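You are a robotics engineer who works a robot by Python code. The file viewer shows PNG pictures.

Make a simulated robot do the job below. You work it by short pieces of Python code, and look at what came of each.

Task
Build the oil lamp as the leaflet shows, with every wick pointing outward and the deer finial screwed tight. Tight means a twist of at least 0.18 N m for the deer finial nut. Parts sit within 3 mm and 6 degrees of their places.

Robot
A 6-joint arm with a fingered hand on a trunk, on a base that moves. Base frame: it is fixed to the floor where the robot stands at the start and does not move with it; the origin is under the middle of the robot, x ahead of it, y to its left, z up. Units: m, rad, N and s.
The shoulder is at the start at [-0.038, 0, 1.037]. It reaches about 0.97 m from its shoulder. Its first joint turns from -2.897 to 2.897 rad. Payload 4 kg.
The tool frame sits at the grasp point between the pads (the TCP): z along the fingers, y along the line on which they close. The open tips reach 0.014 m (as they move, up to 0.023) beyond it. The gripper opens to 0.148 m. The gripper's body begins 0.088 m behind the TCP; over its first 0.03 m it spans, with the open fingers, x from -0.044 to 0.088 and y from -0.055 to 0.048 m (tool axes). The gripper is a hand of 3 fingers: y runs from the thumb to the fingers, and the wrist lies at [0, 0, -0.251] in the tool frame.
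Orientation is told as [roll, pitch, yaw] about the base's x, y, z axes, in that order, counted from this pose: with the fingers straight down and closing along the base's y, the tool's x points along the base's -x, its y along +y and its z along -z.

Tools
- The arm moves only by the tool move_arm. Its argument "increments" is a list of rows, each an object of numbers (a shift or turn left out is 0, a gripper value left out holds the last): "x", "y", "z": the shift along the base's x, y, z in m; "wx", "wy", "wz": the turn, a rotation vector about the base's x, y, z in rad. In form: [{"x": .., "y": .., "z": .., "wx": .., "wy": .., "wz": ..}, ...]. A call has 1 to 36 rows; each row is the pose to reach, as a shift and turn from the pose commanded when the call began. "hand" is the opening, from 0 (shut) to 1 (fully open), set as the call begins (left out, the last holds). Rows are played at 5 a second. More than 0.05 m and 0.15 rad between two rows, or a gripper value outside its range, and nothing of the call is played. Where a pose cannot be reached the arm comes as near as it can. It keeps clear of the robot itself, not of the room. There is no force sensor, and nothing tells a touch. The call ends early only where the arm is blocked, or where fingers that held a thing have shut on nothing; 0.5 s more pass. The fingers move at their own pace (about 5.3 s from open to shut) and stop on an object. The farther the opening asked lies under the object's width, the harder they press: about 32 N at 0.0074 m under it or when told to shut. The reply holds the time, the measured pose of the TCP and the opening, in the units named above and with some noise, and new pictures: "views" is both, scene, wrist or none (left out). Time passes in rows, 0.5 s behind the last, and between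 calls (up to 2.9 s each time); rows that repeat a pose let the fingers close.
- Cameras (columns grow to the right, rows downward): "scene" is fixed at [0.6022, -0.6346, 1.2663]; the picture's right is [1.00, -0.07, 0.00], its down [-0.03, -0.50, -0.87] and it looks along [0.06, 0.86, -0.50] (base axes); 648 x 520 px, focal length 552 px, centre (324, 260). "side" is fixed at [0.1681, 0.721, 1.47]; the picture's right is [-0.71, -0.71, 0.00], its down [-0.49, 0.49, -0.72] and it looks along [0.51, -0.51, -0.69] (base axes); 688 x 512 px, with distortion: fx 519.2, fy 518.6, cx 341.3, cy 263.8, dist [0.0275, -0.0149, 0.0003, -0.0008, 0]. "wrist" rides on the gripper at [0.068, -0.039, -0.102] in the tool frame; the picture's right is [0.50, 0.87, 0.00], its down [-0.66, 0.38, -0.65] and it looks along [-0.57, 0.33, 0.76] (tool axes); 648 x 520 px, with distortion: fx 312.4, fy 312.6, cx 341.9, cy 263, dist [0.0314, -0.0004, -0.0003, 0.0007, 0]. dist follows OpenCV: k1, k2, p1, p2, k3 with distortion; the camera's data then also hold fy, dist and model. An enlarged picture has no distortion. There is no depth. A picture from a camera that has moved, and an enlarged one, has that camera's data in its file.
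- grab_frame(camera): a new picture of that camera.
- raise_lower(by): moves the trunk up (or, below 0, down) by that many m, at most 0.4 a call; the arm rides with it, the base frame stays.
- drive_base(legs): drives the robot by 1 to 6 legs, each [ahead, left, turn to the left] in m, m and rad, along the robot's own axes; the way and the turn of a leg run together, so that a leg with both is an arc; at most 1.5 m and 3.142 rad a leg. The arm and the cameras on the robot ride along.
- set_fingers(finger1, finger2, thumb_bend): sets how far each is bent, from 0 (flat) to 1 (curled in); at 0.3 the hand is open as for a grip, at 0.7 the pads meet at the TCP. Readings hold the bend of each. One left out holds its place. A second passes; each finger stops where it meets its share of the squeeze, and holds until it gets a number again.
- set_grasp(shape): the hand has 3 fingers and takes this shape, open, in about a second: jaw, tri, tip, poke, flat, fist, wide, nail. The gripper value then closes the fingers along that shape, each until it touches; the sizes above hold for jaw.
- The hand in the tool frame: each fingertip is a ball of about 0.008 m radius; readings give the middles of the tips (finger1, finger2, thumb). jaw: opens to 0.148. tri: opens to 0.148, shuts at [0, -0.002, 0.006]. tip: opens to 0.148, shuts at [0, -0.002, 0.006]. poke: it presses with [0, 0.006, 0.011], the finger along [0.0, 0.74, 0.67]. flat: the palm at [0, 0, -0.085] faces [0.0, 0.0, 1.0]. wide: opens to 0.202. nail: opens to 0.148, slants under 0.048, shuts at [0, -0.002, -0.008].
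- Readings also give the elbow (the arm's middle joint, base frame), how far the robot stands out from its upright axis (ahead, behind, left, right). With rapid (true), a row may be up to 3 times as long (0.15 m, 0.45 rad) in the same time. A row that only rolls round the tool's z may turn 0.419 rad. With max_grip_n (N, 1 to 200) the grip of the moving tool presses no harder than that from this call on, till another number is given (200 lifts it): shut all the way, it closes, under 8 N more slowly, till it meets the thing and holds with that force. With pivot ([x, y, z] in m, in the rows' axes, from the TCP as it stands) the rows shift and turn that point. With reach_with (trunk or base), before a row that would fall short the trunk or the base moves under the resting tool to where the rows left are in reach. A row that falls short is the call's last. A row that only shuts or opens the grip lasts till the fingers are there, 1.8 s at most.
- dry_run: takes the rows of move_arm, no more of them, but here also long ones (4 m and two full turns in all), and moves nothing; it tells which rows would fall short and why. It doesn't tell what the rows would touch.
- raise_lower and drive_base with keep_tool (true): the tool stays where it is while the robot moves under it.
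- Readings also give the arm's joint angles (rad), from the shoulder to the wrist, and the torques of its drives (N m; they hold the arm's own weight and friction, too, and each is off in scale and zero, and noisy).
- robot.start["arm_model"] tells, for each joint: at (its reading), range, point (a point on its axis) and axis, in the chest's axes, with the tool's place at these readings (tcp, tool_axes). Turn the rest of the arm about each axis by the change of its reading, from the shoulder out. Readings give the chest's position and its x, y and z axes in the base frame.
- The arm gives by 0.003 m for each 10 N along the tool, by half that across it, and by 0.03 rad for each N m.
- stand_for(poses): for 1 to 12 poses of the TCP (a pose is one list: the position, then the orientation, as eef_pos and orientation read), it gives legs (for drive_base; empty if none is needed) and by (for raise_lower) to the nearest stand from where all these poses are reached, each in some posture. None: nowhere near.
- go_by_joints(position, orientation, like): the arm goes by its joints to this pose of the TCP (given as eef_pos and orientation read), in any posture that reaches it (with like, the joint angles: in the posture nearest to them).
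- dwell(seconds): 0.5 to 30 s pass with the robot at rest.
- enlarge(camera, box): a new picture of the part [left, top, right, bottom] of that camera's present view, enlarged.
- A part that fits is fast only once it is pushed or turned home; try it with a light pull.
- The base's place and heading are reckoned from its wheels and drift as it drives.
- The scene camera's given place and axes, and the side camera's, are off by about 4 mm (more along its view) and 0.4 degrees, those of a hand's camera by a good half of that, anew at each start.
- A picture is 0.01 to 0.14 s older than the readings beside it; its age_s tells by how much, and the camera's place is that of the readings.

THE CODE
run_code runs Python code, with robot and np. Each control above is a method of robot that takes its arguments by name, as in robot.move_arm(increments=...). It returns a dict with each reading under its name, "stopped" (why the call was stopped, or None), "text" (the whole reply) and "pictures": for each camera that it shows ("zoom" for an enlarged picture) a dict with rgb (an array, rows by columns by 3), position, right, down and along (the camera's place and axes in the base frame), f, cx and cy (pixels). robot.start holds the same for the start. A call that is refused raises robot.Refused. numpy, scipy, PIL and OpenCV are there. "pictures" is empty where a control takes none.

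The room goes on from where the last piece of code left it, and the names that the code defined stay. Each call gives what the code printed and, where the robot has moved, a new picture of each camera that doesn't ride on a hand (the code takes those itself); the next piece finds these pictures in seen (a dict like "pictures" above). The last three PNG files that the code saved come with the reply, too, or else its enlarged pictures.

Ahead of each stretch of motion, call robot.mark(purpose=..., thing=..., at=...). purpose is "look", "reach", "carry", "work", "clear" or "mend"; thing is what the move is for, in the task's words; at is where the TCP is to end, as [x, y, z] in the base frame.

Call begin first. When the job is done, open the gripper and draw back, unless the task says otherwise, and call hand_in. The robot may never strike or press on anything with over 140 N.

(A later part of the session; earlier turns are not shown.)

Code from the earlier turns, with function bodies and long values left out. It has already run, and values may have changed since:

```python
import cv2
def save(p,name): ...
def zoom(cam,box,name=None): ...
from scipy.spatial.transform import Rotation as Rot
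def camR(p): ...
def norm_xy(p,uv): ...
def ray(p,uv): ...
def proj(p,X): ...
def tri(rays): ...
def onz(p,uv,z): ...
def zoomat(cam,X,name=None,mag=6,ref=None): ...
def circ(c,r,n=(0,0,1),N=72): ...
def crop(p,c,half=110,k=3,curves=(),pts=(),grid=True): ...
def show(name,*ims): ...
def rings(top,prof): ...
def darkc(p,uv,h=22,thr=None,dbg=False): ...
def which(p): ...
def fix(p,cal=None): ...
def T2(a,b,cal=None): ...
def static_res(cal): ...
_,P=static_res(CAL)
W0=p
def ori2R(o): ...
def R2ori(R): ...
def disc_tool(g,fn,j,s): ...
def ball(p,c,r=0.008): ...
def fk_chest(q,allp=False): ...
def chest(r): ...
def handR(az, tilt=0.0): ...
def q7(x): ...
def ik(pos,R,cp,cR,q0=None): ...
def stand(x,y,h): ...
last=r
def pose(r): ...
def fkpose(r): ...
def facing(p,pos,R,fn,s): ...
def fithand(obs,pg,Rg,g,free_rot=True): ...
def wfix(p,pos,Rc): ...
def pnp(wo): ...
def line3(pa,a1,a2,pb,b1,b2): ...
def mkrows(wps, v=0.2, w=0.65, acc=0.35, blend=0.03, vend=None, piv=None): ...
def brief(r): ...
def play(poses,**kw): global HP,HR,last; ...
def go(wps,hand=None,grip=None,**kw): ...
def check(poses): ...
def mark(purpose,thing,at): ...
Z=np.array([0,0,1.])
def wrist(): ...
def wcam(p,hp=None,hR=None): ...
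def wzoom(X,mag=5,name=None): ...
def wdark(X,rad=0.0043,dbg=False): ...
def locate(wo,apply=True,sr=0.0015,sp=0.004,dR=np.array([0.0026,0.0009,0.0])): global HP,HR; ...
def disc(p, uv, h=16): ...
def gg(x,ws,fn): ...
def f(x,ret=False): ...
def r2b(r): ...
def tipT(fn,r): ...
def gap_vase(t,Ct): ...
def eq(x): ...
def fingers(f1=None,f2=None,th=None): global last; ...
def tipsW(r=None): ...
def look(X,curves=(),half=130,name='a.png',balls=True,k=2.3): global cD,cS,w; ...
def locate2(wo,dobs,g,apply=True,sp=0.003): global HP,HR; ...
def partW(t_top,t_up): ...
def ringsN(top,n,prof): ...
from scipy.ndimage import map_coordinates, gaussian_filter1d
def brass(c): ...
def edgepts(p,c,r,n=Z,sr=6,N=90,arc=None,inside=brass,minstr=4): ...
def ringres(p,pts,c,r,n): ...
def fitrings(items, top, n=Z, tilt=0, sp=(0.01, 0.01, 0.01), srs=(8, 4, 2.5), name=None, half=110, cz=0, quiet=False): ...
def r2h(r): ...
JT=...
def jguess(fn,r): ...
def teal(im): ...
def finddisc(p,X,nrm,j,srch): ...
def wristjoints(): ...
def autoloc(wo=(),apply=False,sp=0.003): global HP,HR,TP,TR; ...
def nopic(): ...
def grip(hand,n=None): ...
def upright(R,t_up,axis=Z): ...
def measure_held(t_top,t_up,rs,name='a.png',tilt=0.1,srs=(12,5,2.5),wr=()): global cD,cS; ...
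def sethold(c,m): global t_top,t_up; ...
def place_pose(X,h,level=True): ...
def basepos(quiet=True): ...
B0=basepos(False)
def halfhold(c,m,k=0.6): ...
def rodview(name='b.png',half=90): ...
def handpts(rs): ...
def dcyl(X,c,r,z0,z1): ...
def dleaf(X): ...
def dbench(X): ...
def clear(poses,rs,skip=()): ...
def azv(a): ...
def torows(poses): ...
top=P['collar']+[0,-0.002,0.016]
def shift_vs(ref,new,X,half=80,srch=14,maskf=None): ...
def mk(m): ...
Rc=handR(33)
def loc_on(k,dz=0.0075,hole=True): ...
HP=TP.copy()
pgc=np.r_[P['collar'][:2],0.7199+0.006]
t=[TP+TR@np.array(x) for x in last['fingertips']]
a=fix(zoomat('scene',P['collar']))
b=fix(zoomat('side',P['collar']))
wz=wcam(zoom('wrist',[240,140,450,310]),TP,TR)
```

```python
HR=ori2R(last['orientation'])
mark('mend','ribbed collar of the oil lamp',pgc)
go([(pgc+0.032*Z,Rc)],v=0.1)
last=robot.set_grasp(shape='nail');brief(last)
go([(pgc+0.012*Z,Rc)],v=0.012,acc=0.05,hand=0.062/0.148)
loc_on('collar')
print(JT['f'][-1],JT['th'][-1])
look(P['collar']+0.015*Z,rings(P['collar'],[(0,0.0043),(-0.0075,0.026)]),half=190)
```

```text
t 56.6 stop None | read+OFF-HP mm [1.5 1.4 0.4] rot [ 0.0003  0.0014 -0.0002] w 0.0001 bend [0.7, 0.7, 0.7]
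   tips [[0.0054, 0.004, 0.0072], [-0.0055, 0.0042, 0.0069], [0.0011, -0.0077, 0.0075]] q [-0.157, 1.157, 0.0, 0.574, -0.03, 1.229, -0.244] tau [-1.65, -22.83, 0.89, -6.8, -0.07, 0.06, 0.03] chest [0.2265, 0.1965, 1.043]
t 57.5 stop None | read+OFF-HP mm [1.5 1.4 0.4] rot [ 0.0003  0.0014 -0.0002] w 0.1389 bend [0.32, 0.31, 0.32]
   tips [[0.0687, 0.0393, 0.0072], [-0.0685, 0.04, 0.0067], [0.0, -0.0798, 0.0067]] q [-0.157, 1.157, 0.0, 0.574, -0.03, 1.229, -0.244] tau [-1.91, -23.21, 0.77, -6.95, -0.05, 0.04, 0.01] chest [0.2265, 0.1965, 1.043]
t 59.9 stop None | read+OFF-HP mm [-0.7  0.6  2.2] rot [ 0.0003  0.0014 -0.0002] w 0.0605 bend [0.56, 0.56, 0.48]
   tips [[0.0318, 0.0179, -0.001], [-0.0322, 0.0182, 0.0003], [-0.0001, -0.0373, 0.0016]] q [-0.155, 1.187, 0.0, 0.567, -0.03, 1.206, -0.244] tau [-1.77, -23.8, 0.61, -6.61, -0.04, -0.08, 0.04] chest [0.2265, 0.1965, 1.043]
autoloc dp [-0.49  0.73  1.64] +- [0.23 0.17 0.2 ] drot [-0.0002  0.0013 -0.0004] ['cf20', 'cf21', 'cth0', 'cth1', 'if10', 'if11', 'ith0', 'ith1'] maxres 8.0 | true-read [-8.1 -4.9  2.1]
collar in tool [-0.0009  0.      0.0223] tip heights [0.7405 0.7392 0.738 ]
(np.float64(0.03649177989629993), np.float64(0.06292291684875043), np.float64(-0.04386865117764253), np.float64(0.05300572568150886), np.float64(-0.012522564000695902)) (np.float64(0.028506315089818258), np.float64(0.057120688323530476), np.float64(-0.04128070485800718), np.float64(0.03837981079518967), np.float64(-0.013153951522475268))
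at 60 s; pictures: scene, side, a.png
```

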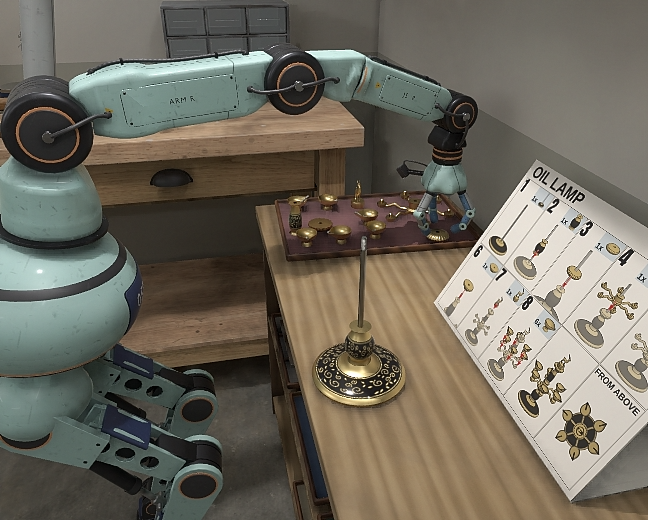

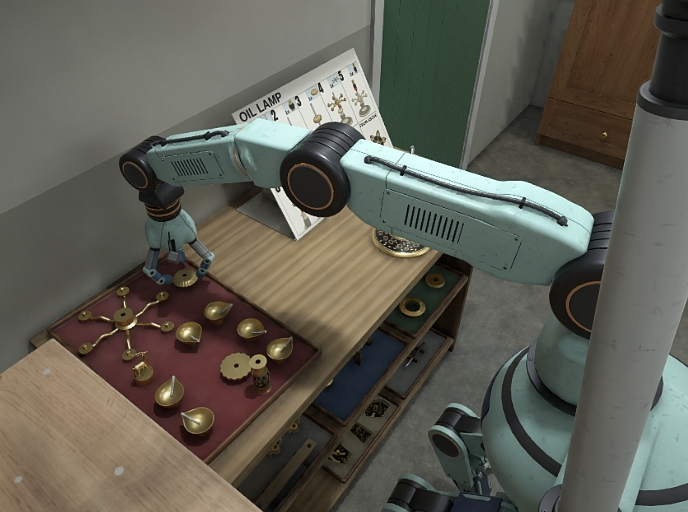

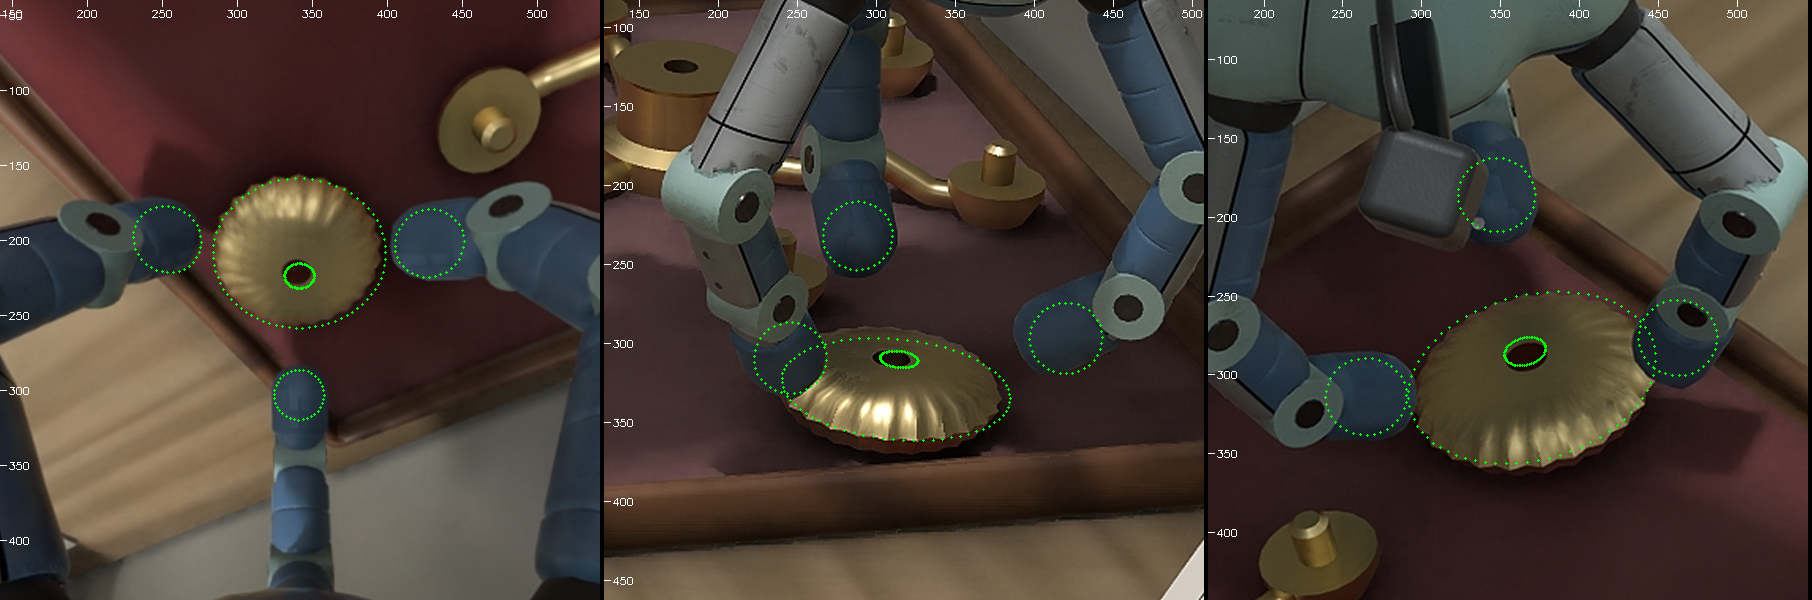

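```python
JTjaw={k:[j for j in v] for k,v in JT.items()};JTjaw['f']=JTjaw['f'][:-1]
JTnail={'f':[JT['f'][0],JT['f'][-1]],'th':[JT['th'][0],(0.037,0.063,-0.044,0.051,-0.013)]}
JT=JTnail
cS=fix(zoomat('scene',P['collar']));cD=fix(zoomat('side',P['collar']))
X,e=tri([ray(p,darkc(p,proj(p,P['collar']+[-0.0012,0.0003,0])[0])) for p in (cS,cD)]);print(X,e);P['collar']=np.r_[X[:2],0.7247]
loc_on('collar');print(wristjoints())
t=[TP+TR@np.array(x) for x in last['fingertips']]
wz=wcam(zoom('wrist',[288,270,396,357]),TP,TR)
show('a.png',crop(cS,t[1],55,5,curves=[ball(cS,t[1])]),crop(cD,t[0],55,5,curves=[ball(cD,t[0])]),crop(wz,t[1],260,1,curves=[ball(wz,t[1])]))
wz=wcam(zoom('wrist',[170,140,300,245]),TP,TR);wz2=wcam(zoom('wrist',[385,140,515,245]),TP,TR);show('b.png',crop(wz,(324,260),300,1,curves=[ball(wz,t[2])]),crop(wz2,(324,260),300,1,curves=[ball(wz2,t[0])]))
```

```text
[0.9201 0.4219 0.7246] [5.296226058832915e-05, 5.296226058802398e-05]
autoloc dp [-0.4   0.89  0.82] +- [0.14 0.15 0.13] drot [ 0.0004  0.0015 -0.0007] ['cf20', 'cf21', 'cth0', 'cth1', 'if10', 'if11', 'ith0', 'ith1'] maxres 7.2 | true-read [-8.  -4.7  1.3]
collar in tool [ 0.0004 -0.0011  0.0215] tip heights [0.7397 0.7384 0.7372]
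{'th': array([ 0.0655, -0.0458,  0.0496, -0.0159]), 'thok': 2, 'f1': array([ 0.064 , -0.0447,  0.053 , -0.0125]), 'f1ok': 2, 'f2': array([ 0.064 , -0.0447,  0.0533, -0.0125]), 'f2ok': 0}
at 60 s; pictures: a.png, b.png
```

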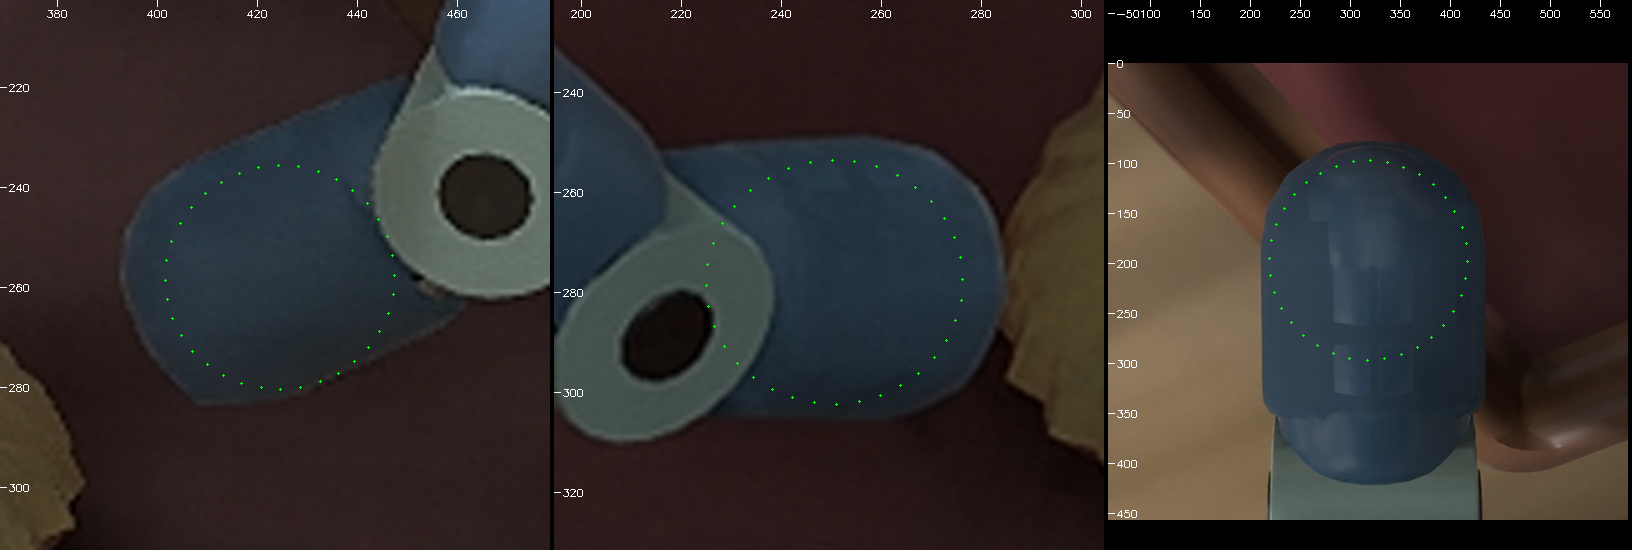

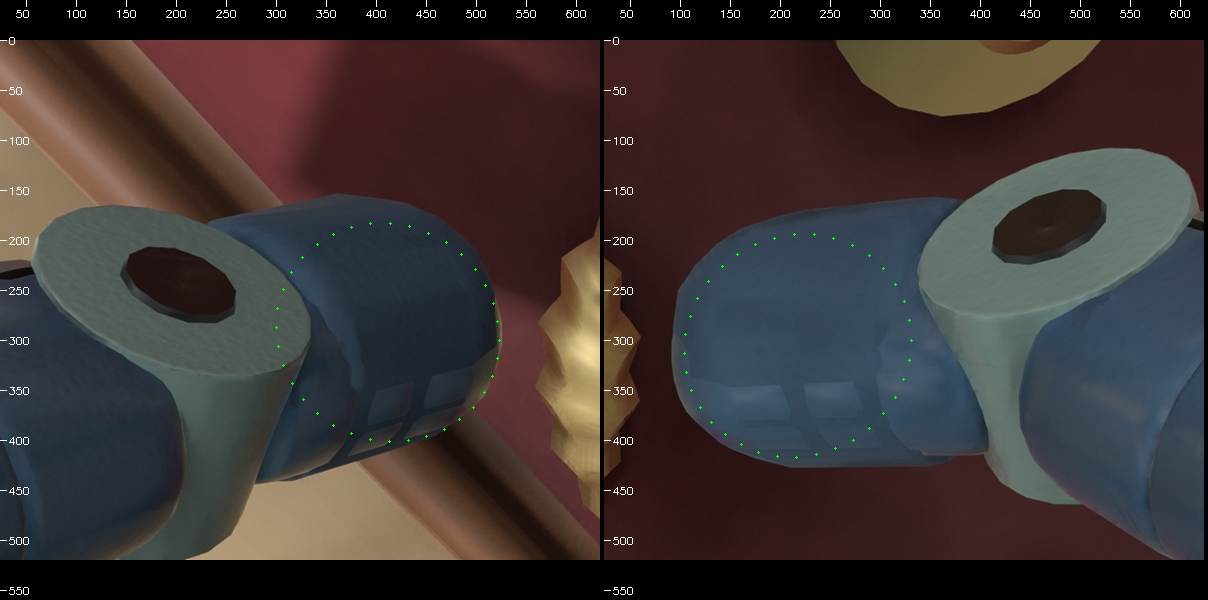

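```python
last=robot.dwell(seconds=0.5);brief(last)
cS=fix(zoomat('scene',P['collar']));cD=fix(zoomat('side',P['collar']))
loc_on('collar');print(wristjoints())
t=[TP+TR@np.array(x) for x in last['fingertips']]
wz=wcam(zoom('wrist',[288,270,396,357]),TP,TR)
show('a.png',crop(cS,t[1],55,5,curves=[ball(cS,t[1])]),crop(cD,t[0],55,5,curves=[ball(cD,t[0])]),crop(wz,t[1],260,1,curves=[ball(wz,t[1])]))
```

```text
t 60.4 stop None | read+OFF-HP mm [-0.6  0.7  2.3] rot [ 0.0003  0.0014 -0.0002] w 0.0603 bend [0.55, 0.55, 0.47]
   tips [[0.0333, 0.0188, 0.0003], [-0.0318, 0.0196, -0.0005], [-0.0002, -0.0394, 0.0004]] q [-0.155, 1.187, 0.0, 0.567, -0.03, 1.206, -0.244] tau [-1.51, -23.16, 0.68, -6.57, -0.07, 0.02, 0.01] chest [0.2265, 0.1965, 1.043]
autoloc dp [-0.6   1.01  0.91] +- [0.11 0.1  0.12] drot [ 0.0007  0.0012 -0.001 ] ['cf20', 'cf21', 'cth0', 'cth1', 'if10', 'if11', 'ith0', 'ith1'] maxres 1.6 | true-read [-8.3 -4.7  1.3]
collar in tool [ 0.0002 -0.001   0.0216] tip heights [0.7385 0.7393 0.7384]
{'th': array([ 0.0663, -0.0464,  0.0515, -0.016 ]), 'thok': 2, 'f1': array([ 0.0652, -0.0455,  0.0556, -0.0129]), 'f1ok': 2, 'f2': array([ 0.0646, -0.045 ,  0.0544, -0.0127]), 'f2ok': 0}
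at 60 s; pictures: scene, side, a.png
```

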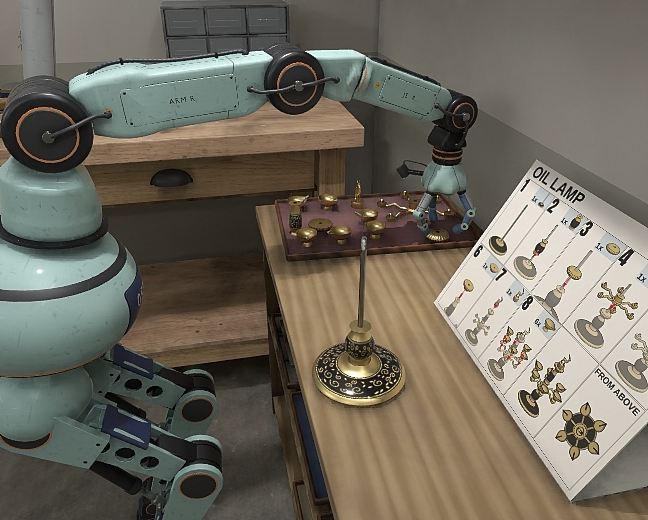

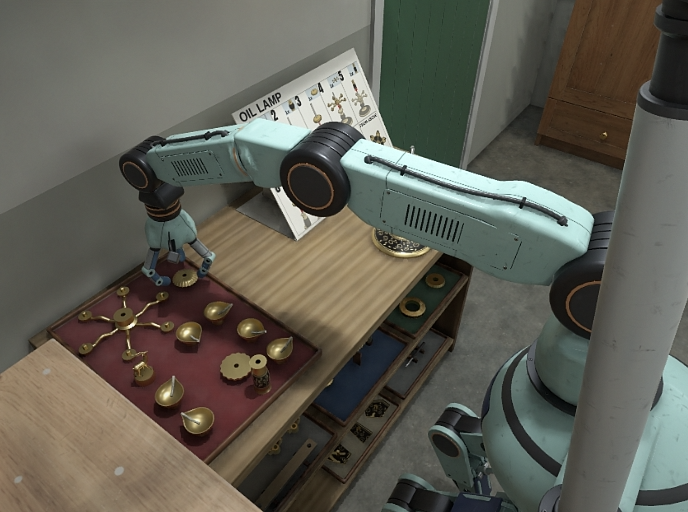

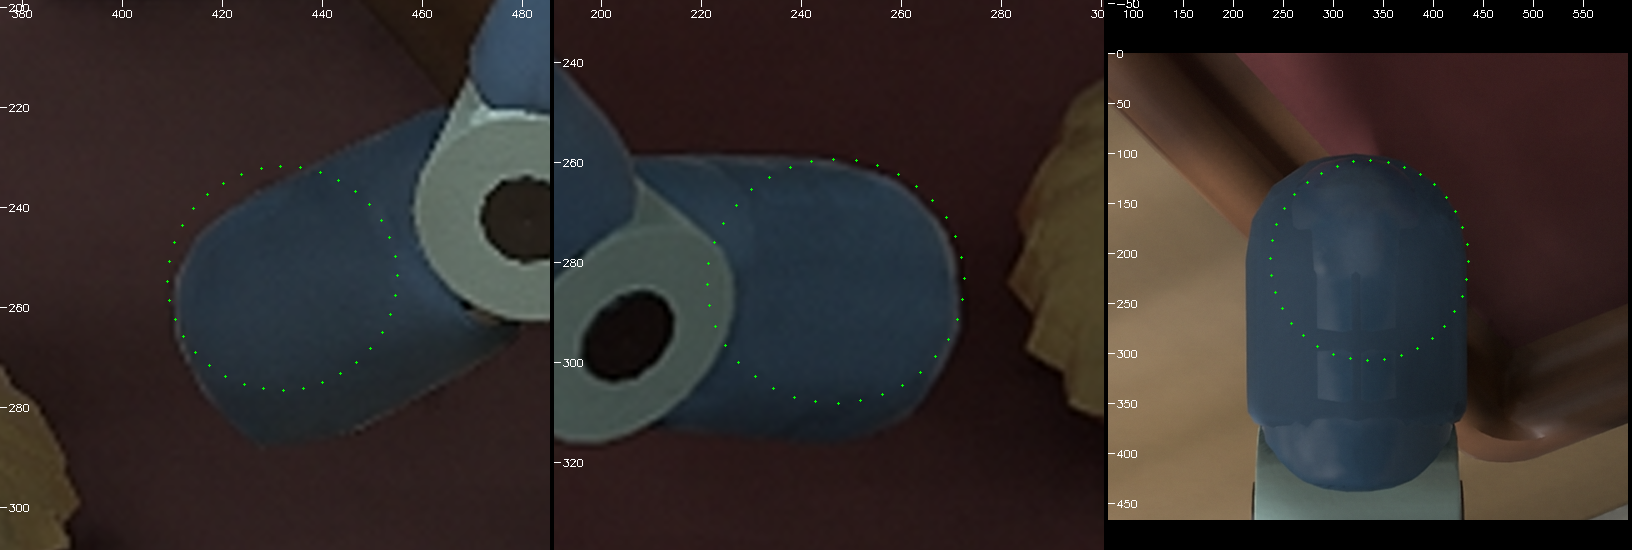

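```python
HP=TP.copy();pgn=np.r_[P['collar'][:2],0.7180]
ps=[(pgn+0.019*Z,HR),(pgn+0.017*Z,HR),(pgn+0.015*Z,HR),(pgn+0.012*Z,HR),(pgn+0.008*Z,HR),(pgn+0.004*Z,HR),(pgn+0.0015*Z,HR),(pgn,HR)]
play(ps,hand=0.0572/0.148)
loc_on('collar')
look(P['collar'],rings(P['collar'],[(0,0.0043),(-0.0075,0.026)]),half=130)
```

```text
t 62.2 stop None | read+OFF-HP mm [ 1.4  1.3 -0.1] rot [ 0.0014 -0.0003 -0.0022] w 0.0571 bend [0.57, 0.57, 0.45]
   tips [[0.0309, 0.0195, -0.003], [-0.0301, 0.0183, -0.003], [0.0001, -0.0376, -0.002]] q [-0.155, 1.225, 0.0, 0.552, -0.028, 1.183, -0.244] tau [-1.96, -23.37, 0.8, -6.4, 0.12, 0.16, -0.02] chest [0.2266, 0.1964, 1.043]
autoloc dp [-0.46  0.4  -0.25] +- [0.11 0.1  0.13] drot [ 0.0007  0.0004 -0.0022] ['cf20', 'cf21', 'cth0', 'cth1', 'if10', 'if11', 'ith0', 'ith1'] maxres 3.8 | true-read [-10.2  -5.9   2.5]
collar in tool [-0.0006  0.0002  0.0005] tip heights [0.7208 0.7207 0.7197]
at 62 s; pictures: scene, side, a.png
```

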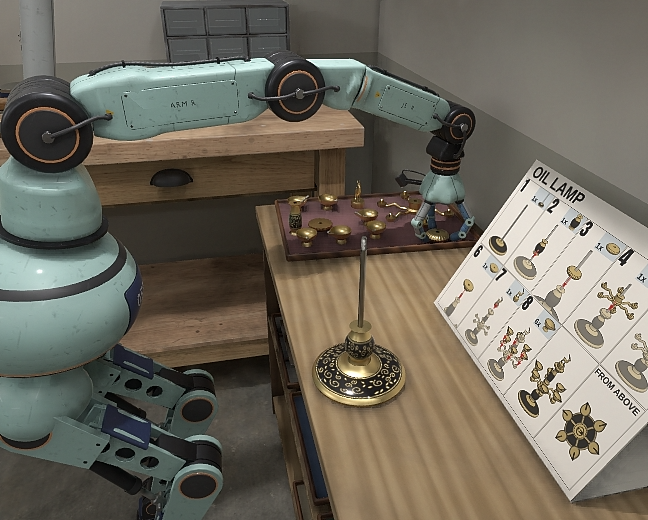

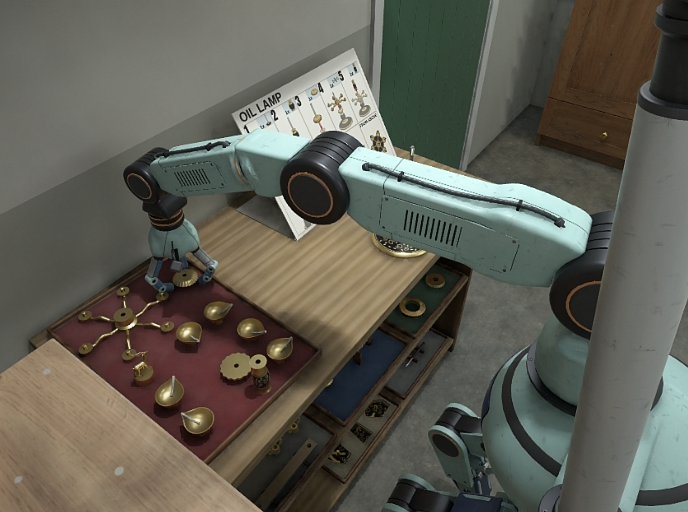

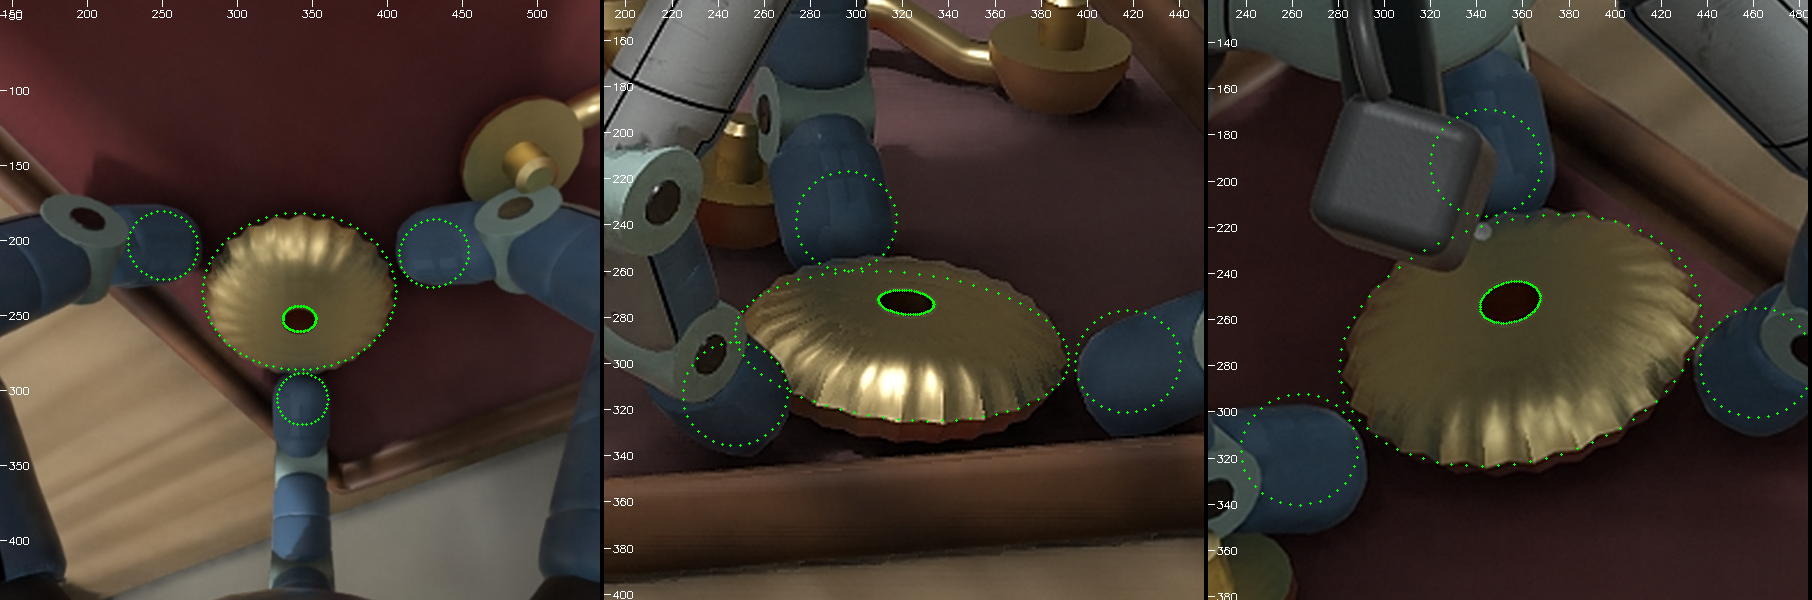

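```python
HP=TP.copy();HR=Rot.from_rotvec([0,0,-0.002]).as_matrix()@HR
Rc=handR(20);pgn=np.array([0.9222,0.4365,0.7180])
ps=mkrows([(HP+[0.001,0.002,0.0006],handR(26)),(pgn,Rc)],v=0.03,w=0.25,acc=0.08,blend=0.003)+[(pgn-0.0015*Z,Rc),(pgn-0.0028*Z,Rc)];check(ps);print(robot.dry_run(increments=torows(ps))['text'])
play(ps)
def find_hole(X0):
    global cS,cD
    cS=fix(zoomat('scene',X0));cD=fix(zoomat('side',X0));rr=[]
    for p in (cS,cD):
        uv=proj(p,X0)[0];g=cv2.GaussianBlur(p['rgb'].astype(np.float32).mean(2),(0,0),3);u,v=int(uv[0]),int(uv[1]);h=16
        sub=g[v-h:v+h+1,u-h:u+h+1];j,i=np.unravel_index(sub.argmin(),sub.shape);rr.append(ray(p,darkc(p,(u-h+i,v-h+j),h=26)))
    X,e=tri(rr);print('hole',X,'err mm',round(e[0]*2000,2));return X
P['collar']=find_hole(np.r_[pgn[:2]+[0,-0.004],0.7247])
loc_on('collar')
look(P['collar'],rings(P['collar'],[(0,0.0043),(-0.0075,0.026)])+[circ(P['peg1'],0.003,N=12)],half=150)
```

```text
9 rows; qmin [-0.1754  1.2213  0.4149 -0.0337  1.1799 -0.2287  0.    ] qmax [-0.1579  1.2934  0.5586 -0.0312  1.252   0.0002  0.    ]
every row is in reach
fingertips at the last pose, as now bent (base frame): [[0.938, 0.478, 0.715], [0.959, 0.419, 0.715], [0.896, 0.429, 0.715]]
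t 64.4 stop None | read+OFF-HP mm [-0.4 -0.6  2.2] rot [0.0012 0.0026 0.0007] w 0.0572 bend [0.57, 0.56, 0.45]
   tips [[0.0317, 0.0183, -0.0032], [-0.0313, 0.0192, -0.0034], [0.0001, -0.0376, -0.002]] q [-0.173, 1.297, 0.0, 0.405, -0.031, 1.26, -0.002] tau [-1.77, -20.96, 0.9, -5.96, -0.01, -0.13, 0.02] chest [0.2263, 0.1964, 1.043]
hole [0.9195 0.4249 0.7318] err mm 8.74
autoloc dp [-0.06 -0.45  0.96] +- [0.11 0.1  0.12] drot [ 0.0013  0.002  -0.0001] ['cf20', 'cf21', 'cth0', 'cth1', 'if10', 'if11', 'ith0', 'ith1'] maxres 15.8 | true-read [-8.  -4.8  1.5]
collar in tool [-0.0096 -0.0063 -0.0081] tip heights [0.7194 0.7195 0.7182]
at 64 s; pictures: scene, side, a.png
```

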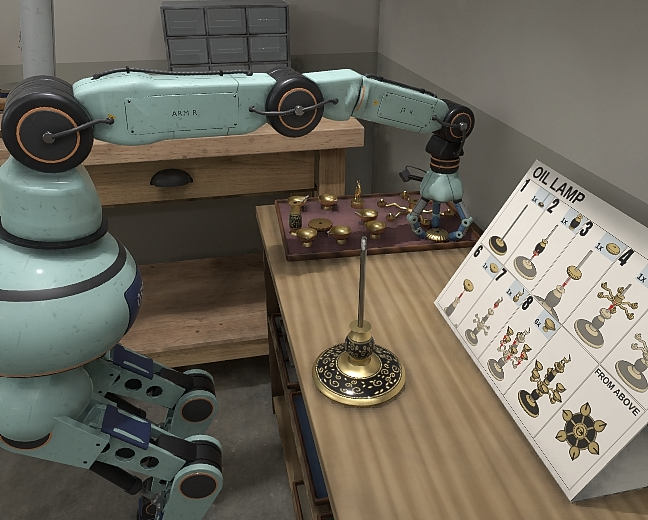

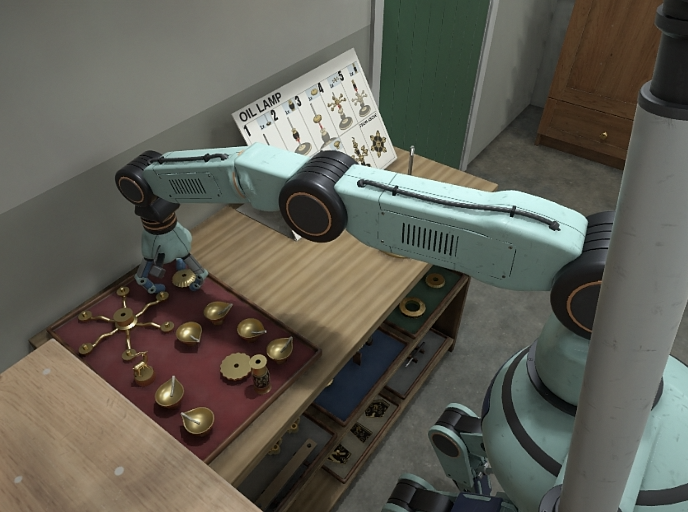

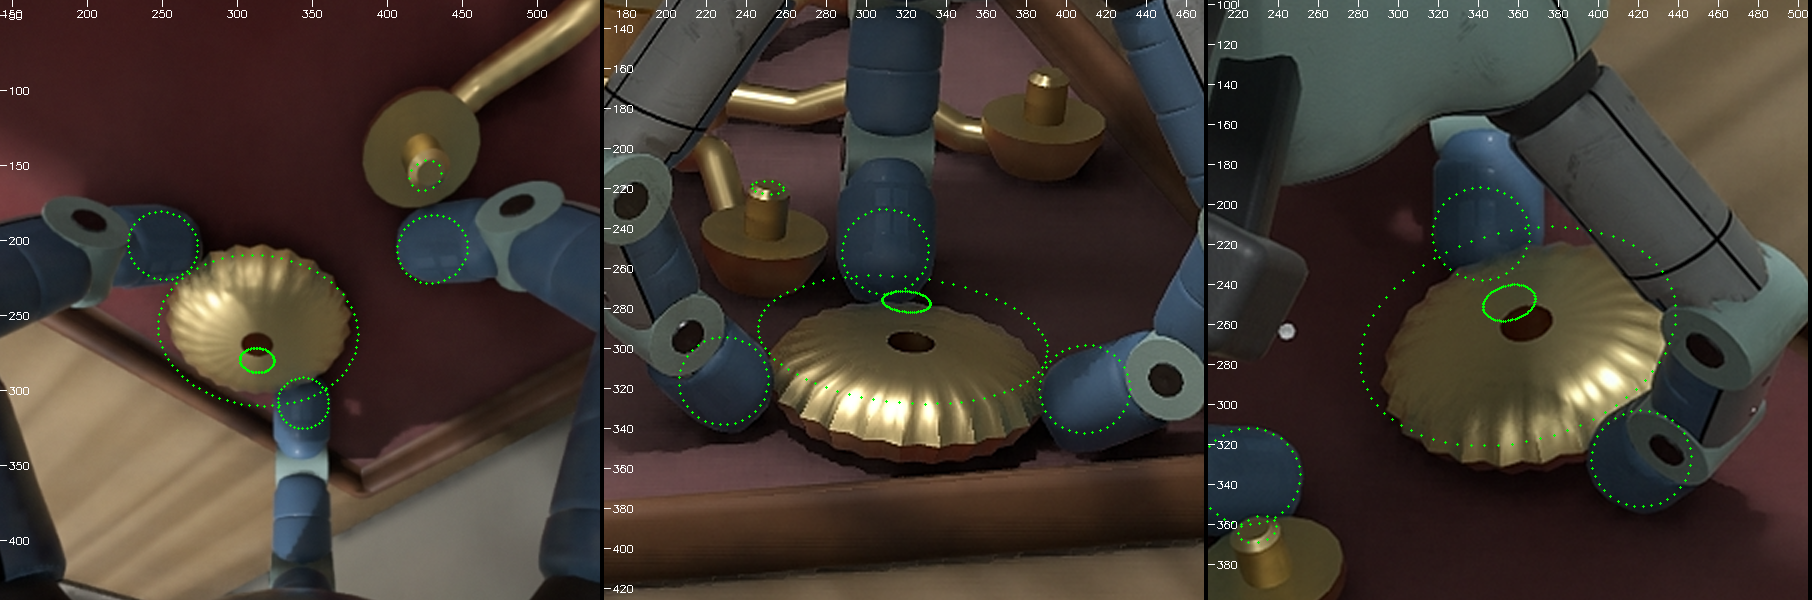

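```python
P['collar']=find_hole(np.array([0.920,0.4255,0.7247]))
loc_on('collar');print(np.array(JT['f']),np.array(JT['th']));nopic()
```

```text
hole [0.9204 0.4247 0.7313] err mm 9.38
autoloc dp [-0.02 -0.42  0.94] +- [0.12 0.11 0.12] drot [0.0013 0.0019 0.    ] ['cf20', 'cf21', 'cth0', 'cth1', 'if10', 'if11', 'ith0', 'ith1'] maxres 17.2 | true-read [-7.9 -4.8  1.4]
collar in tool [-0.0101 -0.0056 -0.0076] tip heights [0.7194 0.7195 0.7182]
[[ 0.082   0.0662 -0.0464  0.0777 -0.0145]
 [ 0.0365  0.0629 -0.0439  0.053  -0.0125]
 [ 0.0365  0.064  -0.0447  0.053  -0.0125]
 [ 0.0365  0.064  -0.0447  0.053  -0.0125]
 [ 0.0382  0.0652 -0.0455  0.0556 -0.0129]
 [ 0.0382  0.0652 -0.0455  0.0556 -0.0129]
 [ 0.0365  0.0655 -0.046   0.0542 -0.0146]
 [ 0.0366  0.0658 -0.0459  0.0547 -0.014 ]
 [ 0.0366  0.0658 -0.0459  0.0547 -0.014 ]] [[ 0.082   0.0659 -0.0458  0.0783 -0.0143]
 [ 0.037   0.063  -0.044   0.051  -0.013 ]
 [ 0.0373  0.0655 -0.0458  0.0496 -0.0159]
 [ 0.0373  0.0655 -0.0458  0.0496 -0.0159]
 [ 0.0394  0.0663 -0.0464  0.0515 -0.016 ]
 [ 0.0394  0.0663 -0.0464  0.0515 -0.016 ]
 [ 0.0376  0.0671 -0.047   0.0524 -0.0165]
 [ 0.0376  0.0672 -0.0473  0.052  -0.0169]
 [ 0.0376  0.0672 -0.0473  0.052  -0.0169]]
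at 64 s; pictures: a.png
```

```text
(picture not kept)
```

```python
def hole_uv(p,X,n=Z,srch=20,rad=0.0042):
    im=cv2.GaussianBlur(p['rgb'].astype(np.float32),(0,0),0.7);g=im[...,1];uv=proj(p,X)[0]
    ins=np.vstack([proj(p,circ(X,rad*a,n,12)) for a in (0.3,0.75)]);ou=np.vstack([proj(p,circ(X,rad*a,n,20)) for a in (1.3,1.7)])
    d=np.mgrid[-srch:srch+1,-srch:srch+1].reshape(2,-1).T
    sm=lambda q:map_coordinates(g,[(q[None,:,1]+d[:,1:2]).ravel(),(q[None,:,0]+d[:,0:1]).ravel()],order=1).reshape(len(d),-1)
    a,b=np.percentile(sm(ou),15,axis=1),np.percentile(sm(ins),80,axis=1);sc=(a-b)/(a+5);i=sc.argmax();c=uv+d[sc>sc[i]-0.02].mean(0)
    h=int(np.abs(ou-uv).max());u,v=int(round(c[0])),int(round(c[1]));k=4
    s=cv2.resize(g[v-h:v+h+1,u-h:u+h+1],None,fx=k,fy=k,interpolation=cv2.INTER_LINEAR)
    _,lab=cv2.connectedComponents((s<0.5*(a[i]+b[i])).astype(np.uint8));m=(lab==lab[h*k+k//2,h*k+k//2]).astype(np.uint8)
    cs,_=cv2.findContours(m,cv2.RETR_EXTERNAL,cv2.CHAIN_APPROX_NONE);e=cv2.fitEllipse(max(cs,key=len));c2=(np.array(e[0])+0.5)/k-0.5+[u-h,v-h]
    return (c2 if np.linalg.norm(c2-c)<3.5 else c),sc[i]
def wdark(X,rad=0.0043,dbg=False,n=Z):
    ww=wcam(W0);dist=np.linalg.norm(X-ww['position']);mag=float(np.clip(22/(312*rad/dist),1.3,6))
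    p=wzoom(X,mag);uv,sc=hole_uv(p,X,n,srch=28)
    if dbg or sc<0.25: print('wrist hole score',sc,uv-proj(p,X)[0])
    return p,uv
def find_hole(X0,n=Z):
    global cS,cD
    cS=fix(zoomat('scene',X0));cD=fix(zoomat('side',X0));hs=[hole_uv(p,X0,n) for p in (cS,cD)]
    X,e=tri([ray(p,h[0]) for p,h in zip((cS,cD),hs)]);print('hole',X,'err mm',round(e[0]*2000,2),'scores',[round(float(h[1]),2) for h in hs]);return X
P['collar']=find_hole(np.array([0.920,0.4255,0.7247]))
loc_on('collar');nopic()
```

```text
hole [0.9205 0.4227 0.7246] err mm 0.01 scores [0.52, 0.7]
autoloc dp [-0.15 -0.44  0.94] +- [0.11 0.1  0.12] drot [ 0.0014  0.0023 -0.0002] ['cf20', 'cf21', 'cth0', 'cth1', 'if10', 'if11', 'ith0', 'ith1'] maxres 1.3 | true-read [-8.  -4.8  1.4]
collar in tool [-0.012 -0.006 -0.001] tip heights [0.7194 0.7194 0.7182]
at 64 s; pictures: a.png
```

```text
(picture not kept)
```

```python
HP=HP+np.array([0,0,-0.0001]);Rc=handR(21);cxy=np.r_[P['collar'][:2]+[0,0.0004],0]
play([(HP+0.002*Z,HR),(HP*0.7+0.3*(cxy+0.7152*Z)+0.003*Z,Rc),(HP*0.3+0.7*(cxy+0.7152*Z)+0.003*Z,Rc),(cxy+0.7178*Z,Rc),(cxy+0.7168*Z,Rc)])
play([(cxy+z*Z,Rc) for z in (0.7155,0.714,0.7128,0.7122)],hand=0.0525/0.148)
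P['collar']=find_hole(P['collar'])
loc_on('collar')
look(P['collar'],rings(P['collar'],[(0,0.0043),(-0.0075,0.026)])+[circ(P['peg1'],0.003,N=12)],half=150)
```

```text
t 65.7 stop None | read+OFF-HP mm [ 1.1 -0.6 -1. ] rot [0.0009 0.0004 0.0003] w 0.0571 bend [0.57, 0.57, 0.46]
   tips [[0.0317, 0.0183, -0.0032], [-0.0313, 0.0182, -0.0033], [0.0002, -0.0357, -0.0036]] q [-0.155, 1.237, 0.0, 0.529, -0.03, 1.194, -0.037] tau [-2.19, -22.53, 0.69, -5.96, -0.06, 0.09, 0.1] chest [0.2265, 0.1964, 1.043]
t 66.9 stop None | read+OFF-HP mm [2.  1.4 1.8] rot [0.0009 0.0004 0.0003] w 0.0518 bend [0.61, 0.6, 0.43]
   tips [[0.0274, 0.0151, -0.0049], [-0.0264, 0.0164, -0.0045], [0.0007, -0.0314, -0.0047]] q [-0.157, 1.251, 0.0, 0.506, -0.03, 1.203, -0.035] tau [-1.49, -20.98, 0.86, -5.3, -0.12, 0.05, 0.06] chest [0.2262, 0.1964, 1.043]
hole [0.9204 0.4231 0.7248] err mm 0.02 scores [0.66, 0.78]
autoloc dp [1.19 0.37 1.37] +- [0.11 0.11 0.12] drot [ 0.0008  0.0001 -0.0005] ['cf20', 'cf21', 'cth0', 'cth1', 'if10', 'if11', 'ith0', 'ith1'] maxres 1.6 | true-read [-9.1 -6.   2.3]
collar in tool [ 0.0001 -0.0013 -0.0037] tip heights [0.7185 0.7181 0.7183]
at 67 s; pictures: scene, side, a.png
```

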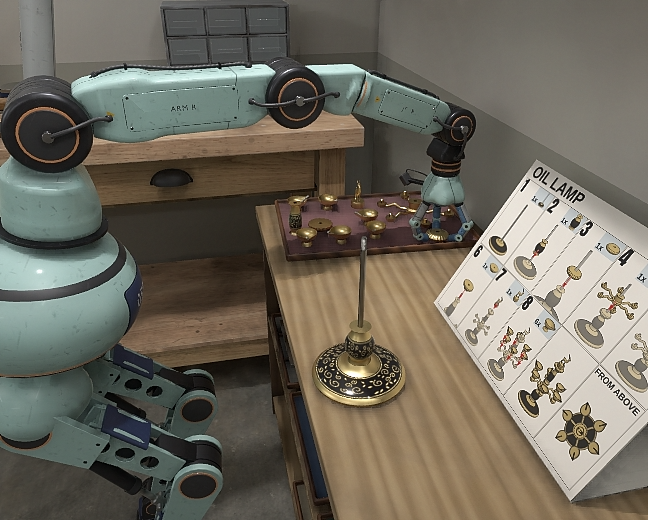

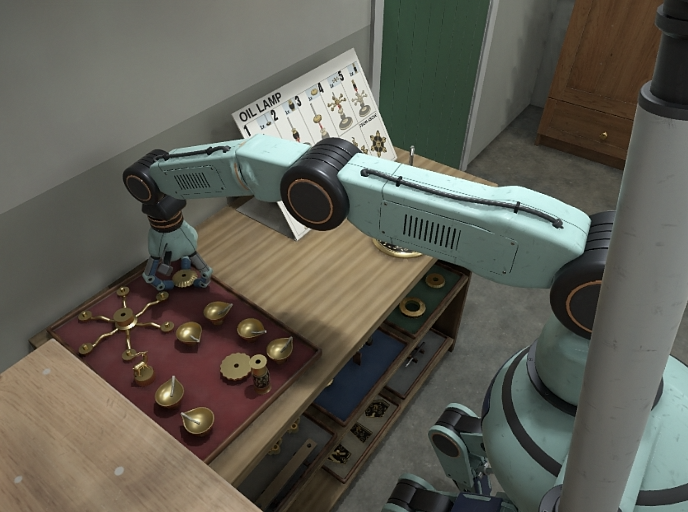

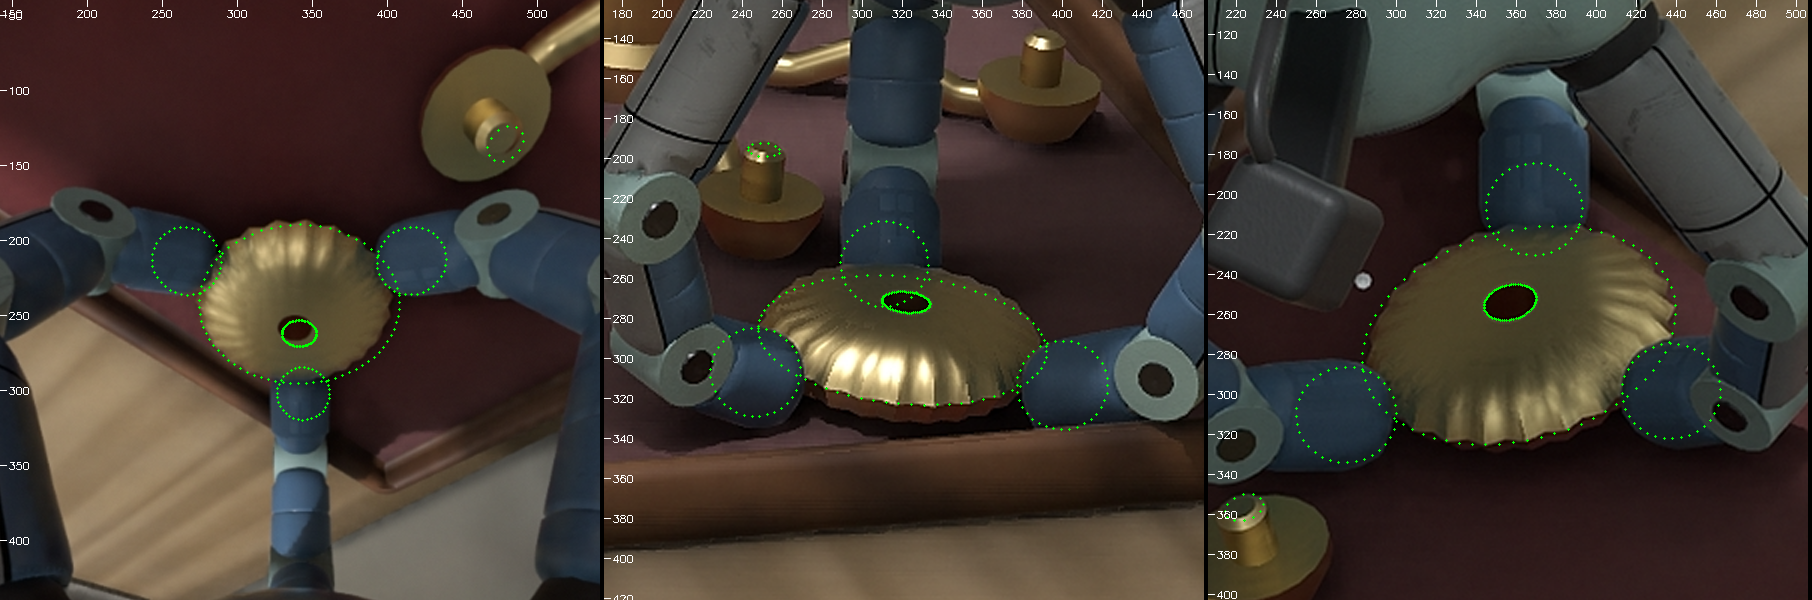

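```python
play([(HP-0.0004*Z,HR),(HP-0.0008*Z,HR),(HP-0.0008*Z,HR),(HP-0.0008*Z,HR)],hand=0.0,max_grip_n=6)
print([round(float(np.hypot(*t[:2])),4) for t in last['fingertips']])
P['collar']=find_hole(P['collar'])
loc_on('collar')
look(P['collar'],rings(P['collar'],[(0,0.0043),(-0.0075,0.026)]),half=150)
```

```text
t 67.8 stop None | read+OFF-HP mm [ 0.4  0.7 -0.4] rot [-0.0009 -0.0004  0.0003] w 0.0512 bend [0.61, 0.61, 0.5]
   tips [[0.0268, 0.0149, -0.0061], [-0.027, 0.0148, -0.0058], [-0.0006, -0.0316, -0.0054]] q [-0.157, 1.248, 0.0, 0.52, -0.031, 1.194, -0.033] tau [-2.16, -21.78, 0.87, -5.69, 0.03, -0.21, 0.05] chest [0.2263, 0.1964, 1.043]
[0.0307, 0.0308, 0.0316]
hole [0.9196 0.4231 0.7247] err mm 0.01 scores [0.62, 0.75]
autoloc dp [0.16 0.25 0.76] +- [0.1  0.1  0.12] drot [-0.0009 -0.0005 -0.0003] ['cf20', 'cf21', 'cth0', 'cth1', 'if10', 'if11', 'ith0', 'ith1'] maxres 1.0 | true-read [-8.6 -5.5  3.9]
collar in tool [ 0.0001 -0.0011 -0.005 ] tip heights [0.7182 0.718  0.7176]
at 68 s; pictures: scene, side, a.png
```

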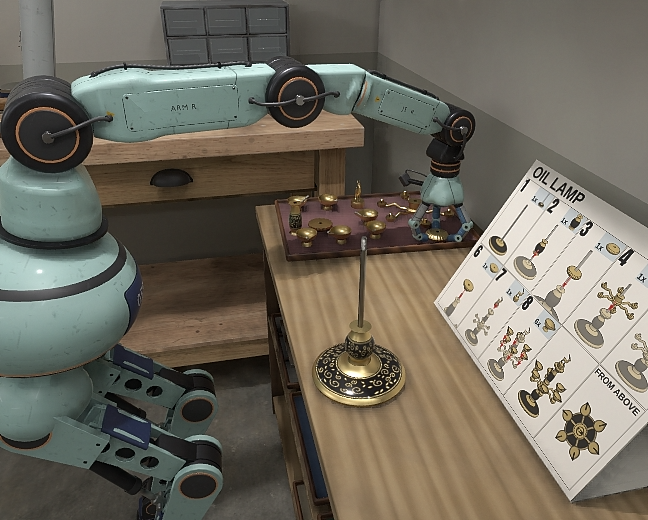

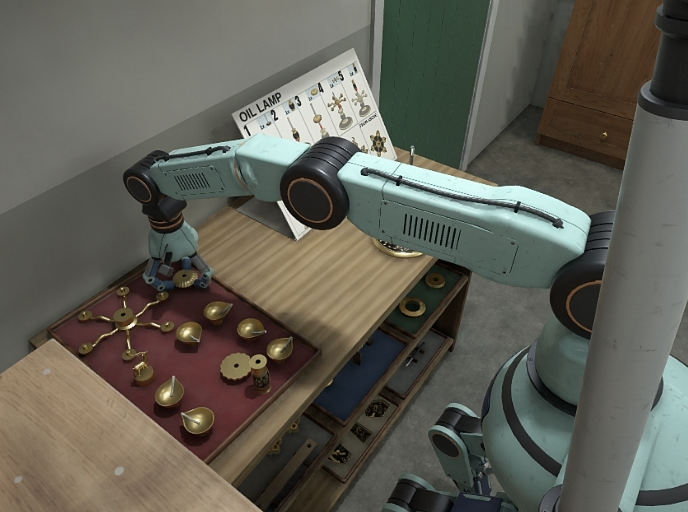

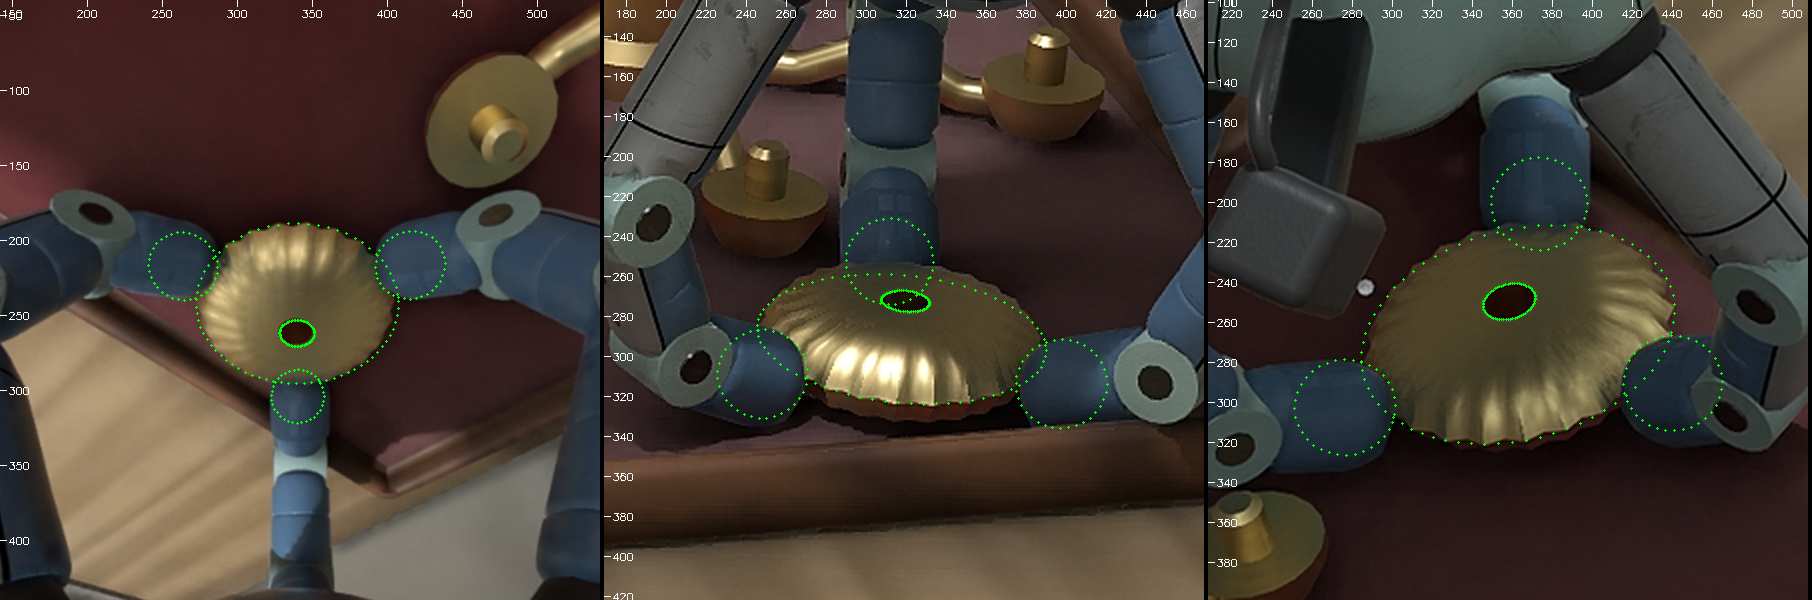

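```python
mark('carry','ribbed collar of the oil lamp',B0+0.075*Z)
c0=P['collar'].copy();h0=HP.copy()
play([(h0+dz*Z,HR) for dz in (0.0003,0.001,0.0025,0.005,0.009,0.014,0.018,0.02)])
print([round(float(np.hypot(*t[:2])),4) for t in last['fingertips']])
top=c0+[0,0,0.019]
look(top,rings(top,[(0,0.0043),(-0.0075,0.026)]),half=140)
```

```text
t 69.7 stop None | read+OFF-HP mm [ 1.6 -0.3 -1.3] rot [0.0002 0.0022 0.0003] w 0.0507 bend [0.61, 0.61, 0.5]
   tips [[0.0272, 0.0157, -0.0055], [-0.027, 0.0148, -0.0058], [-0.0006, -0.0316, -0.0054]] q [-0.157, 1.204, 0.0, 0.555, -0.03, 1.203, -0.037] tau [-1.79, -24.48, 0.59, -6.79, -0.05, 0.05, 0.04] chest [0.2266, 0.1965, 1.043]
[0.0314, 0.0308, 0.0316]
at 70 s; pictures: scene, side, a.png
```

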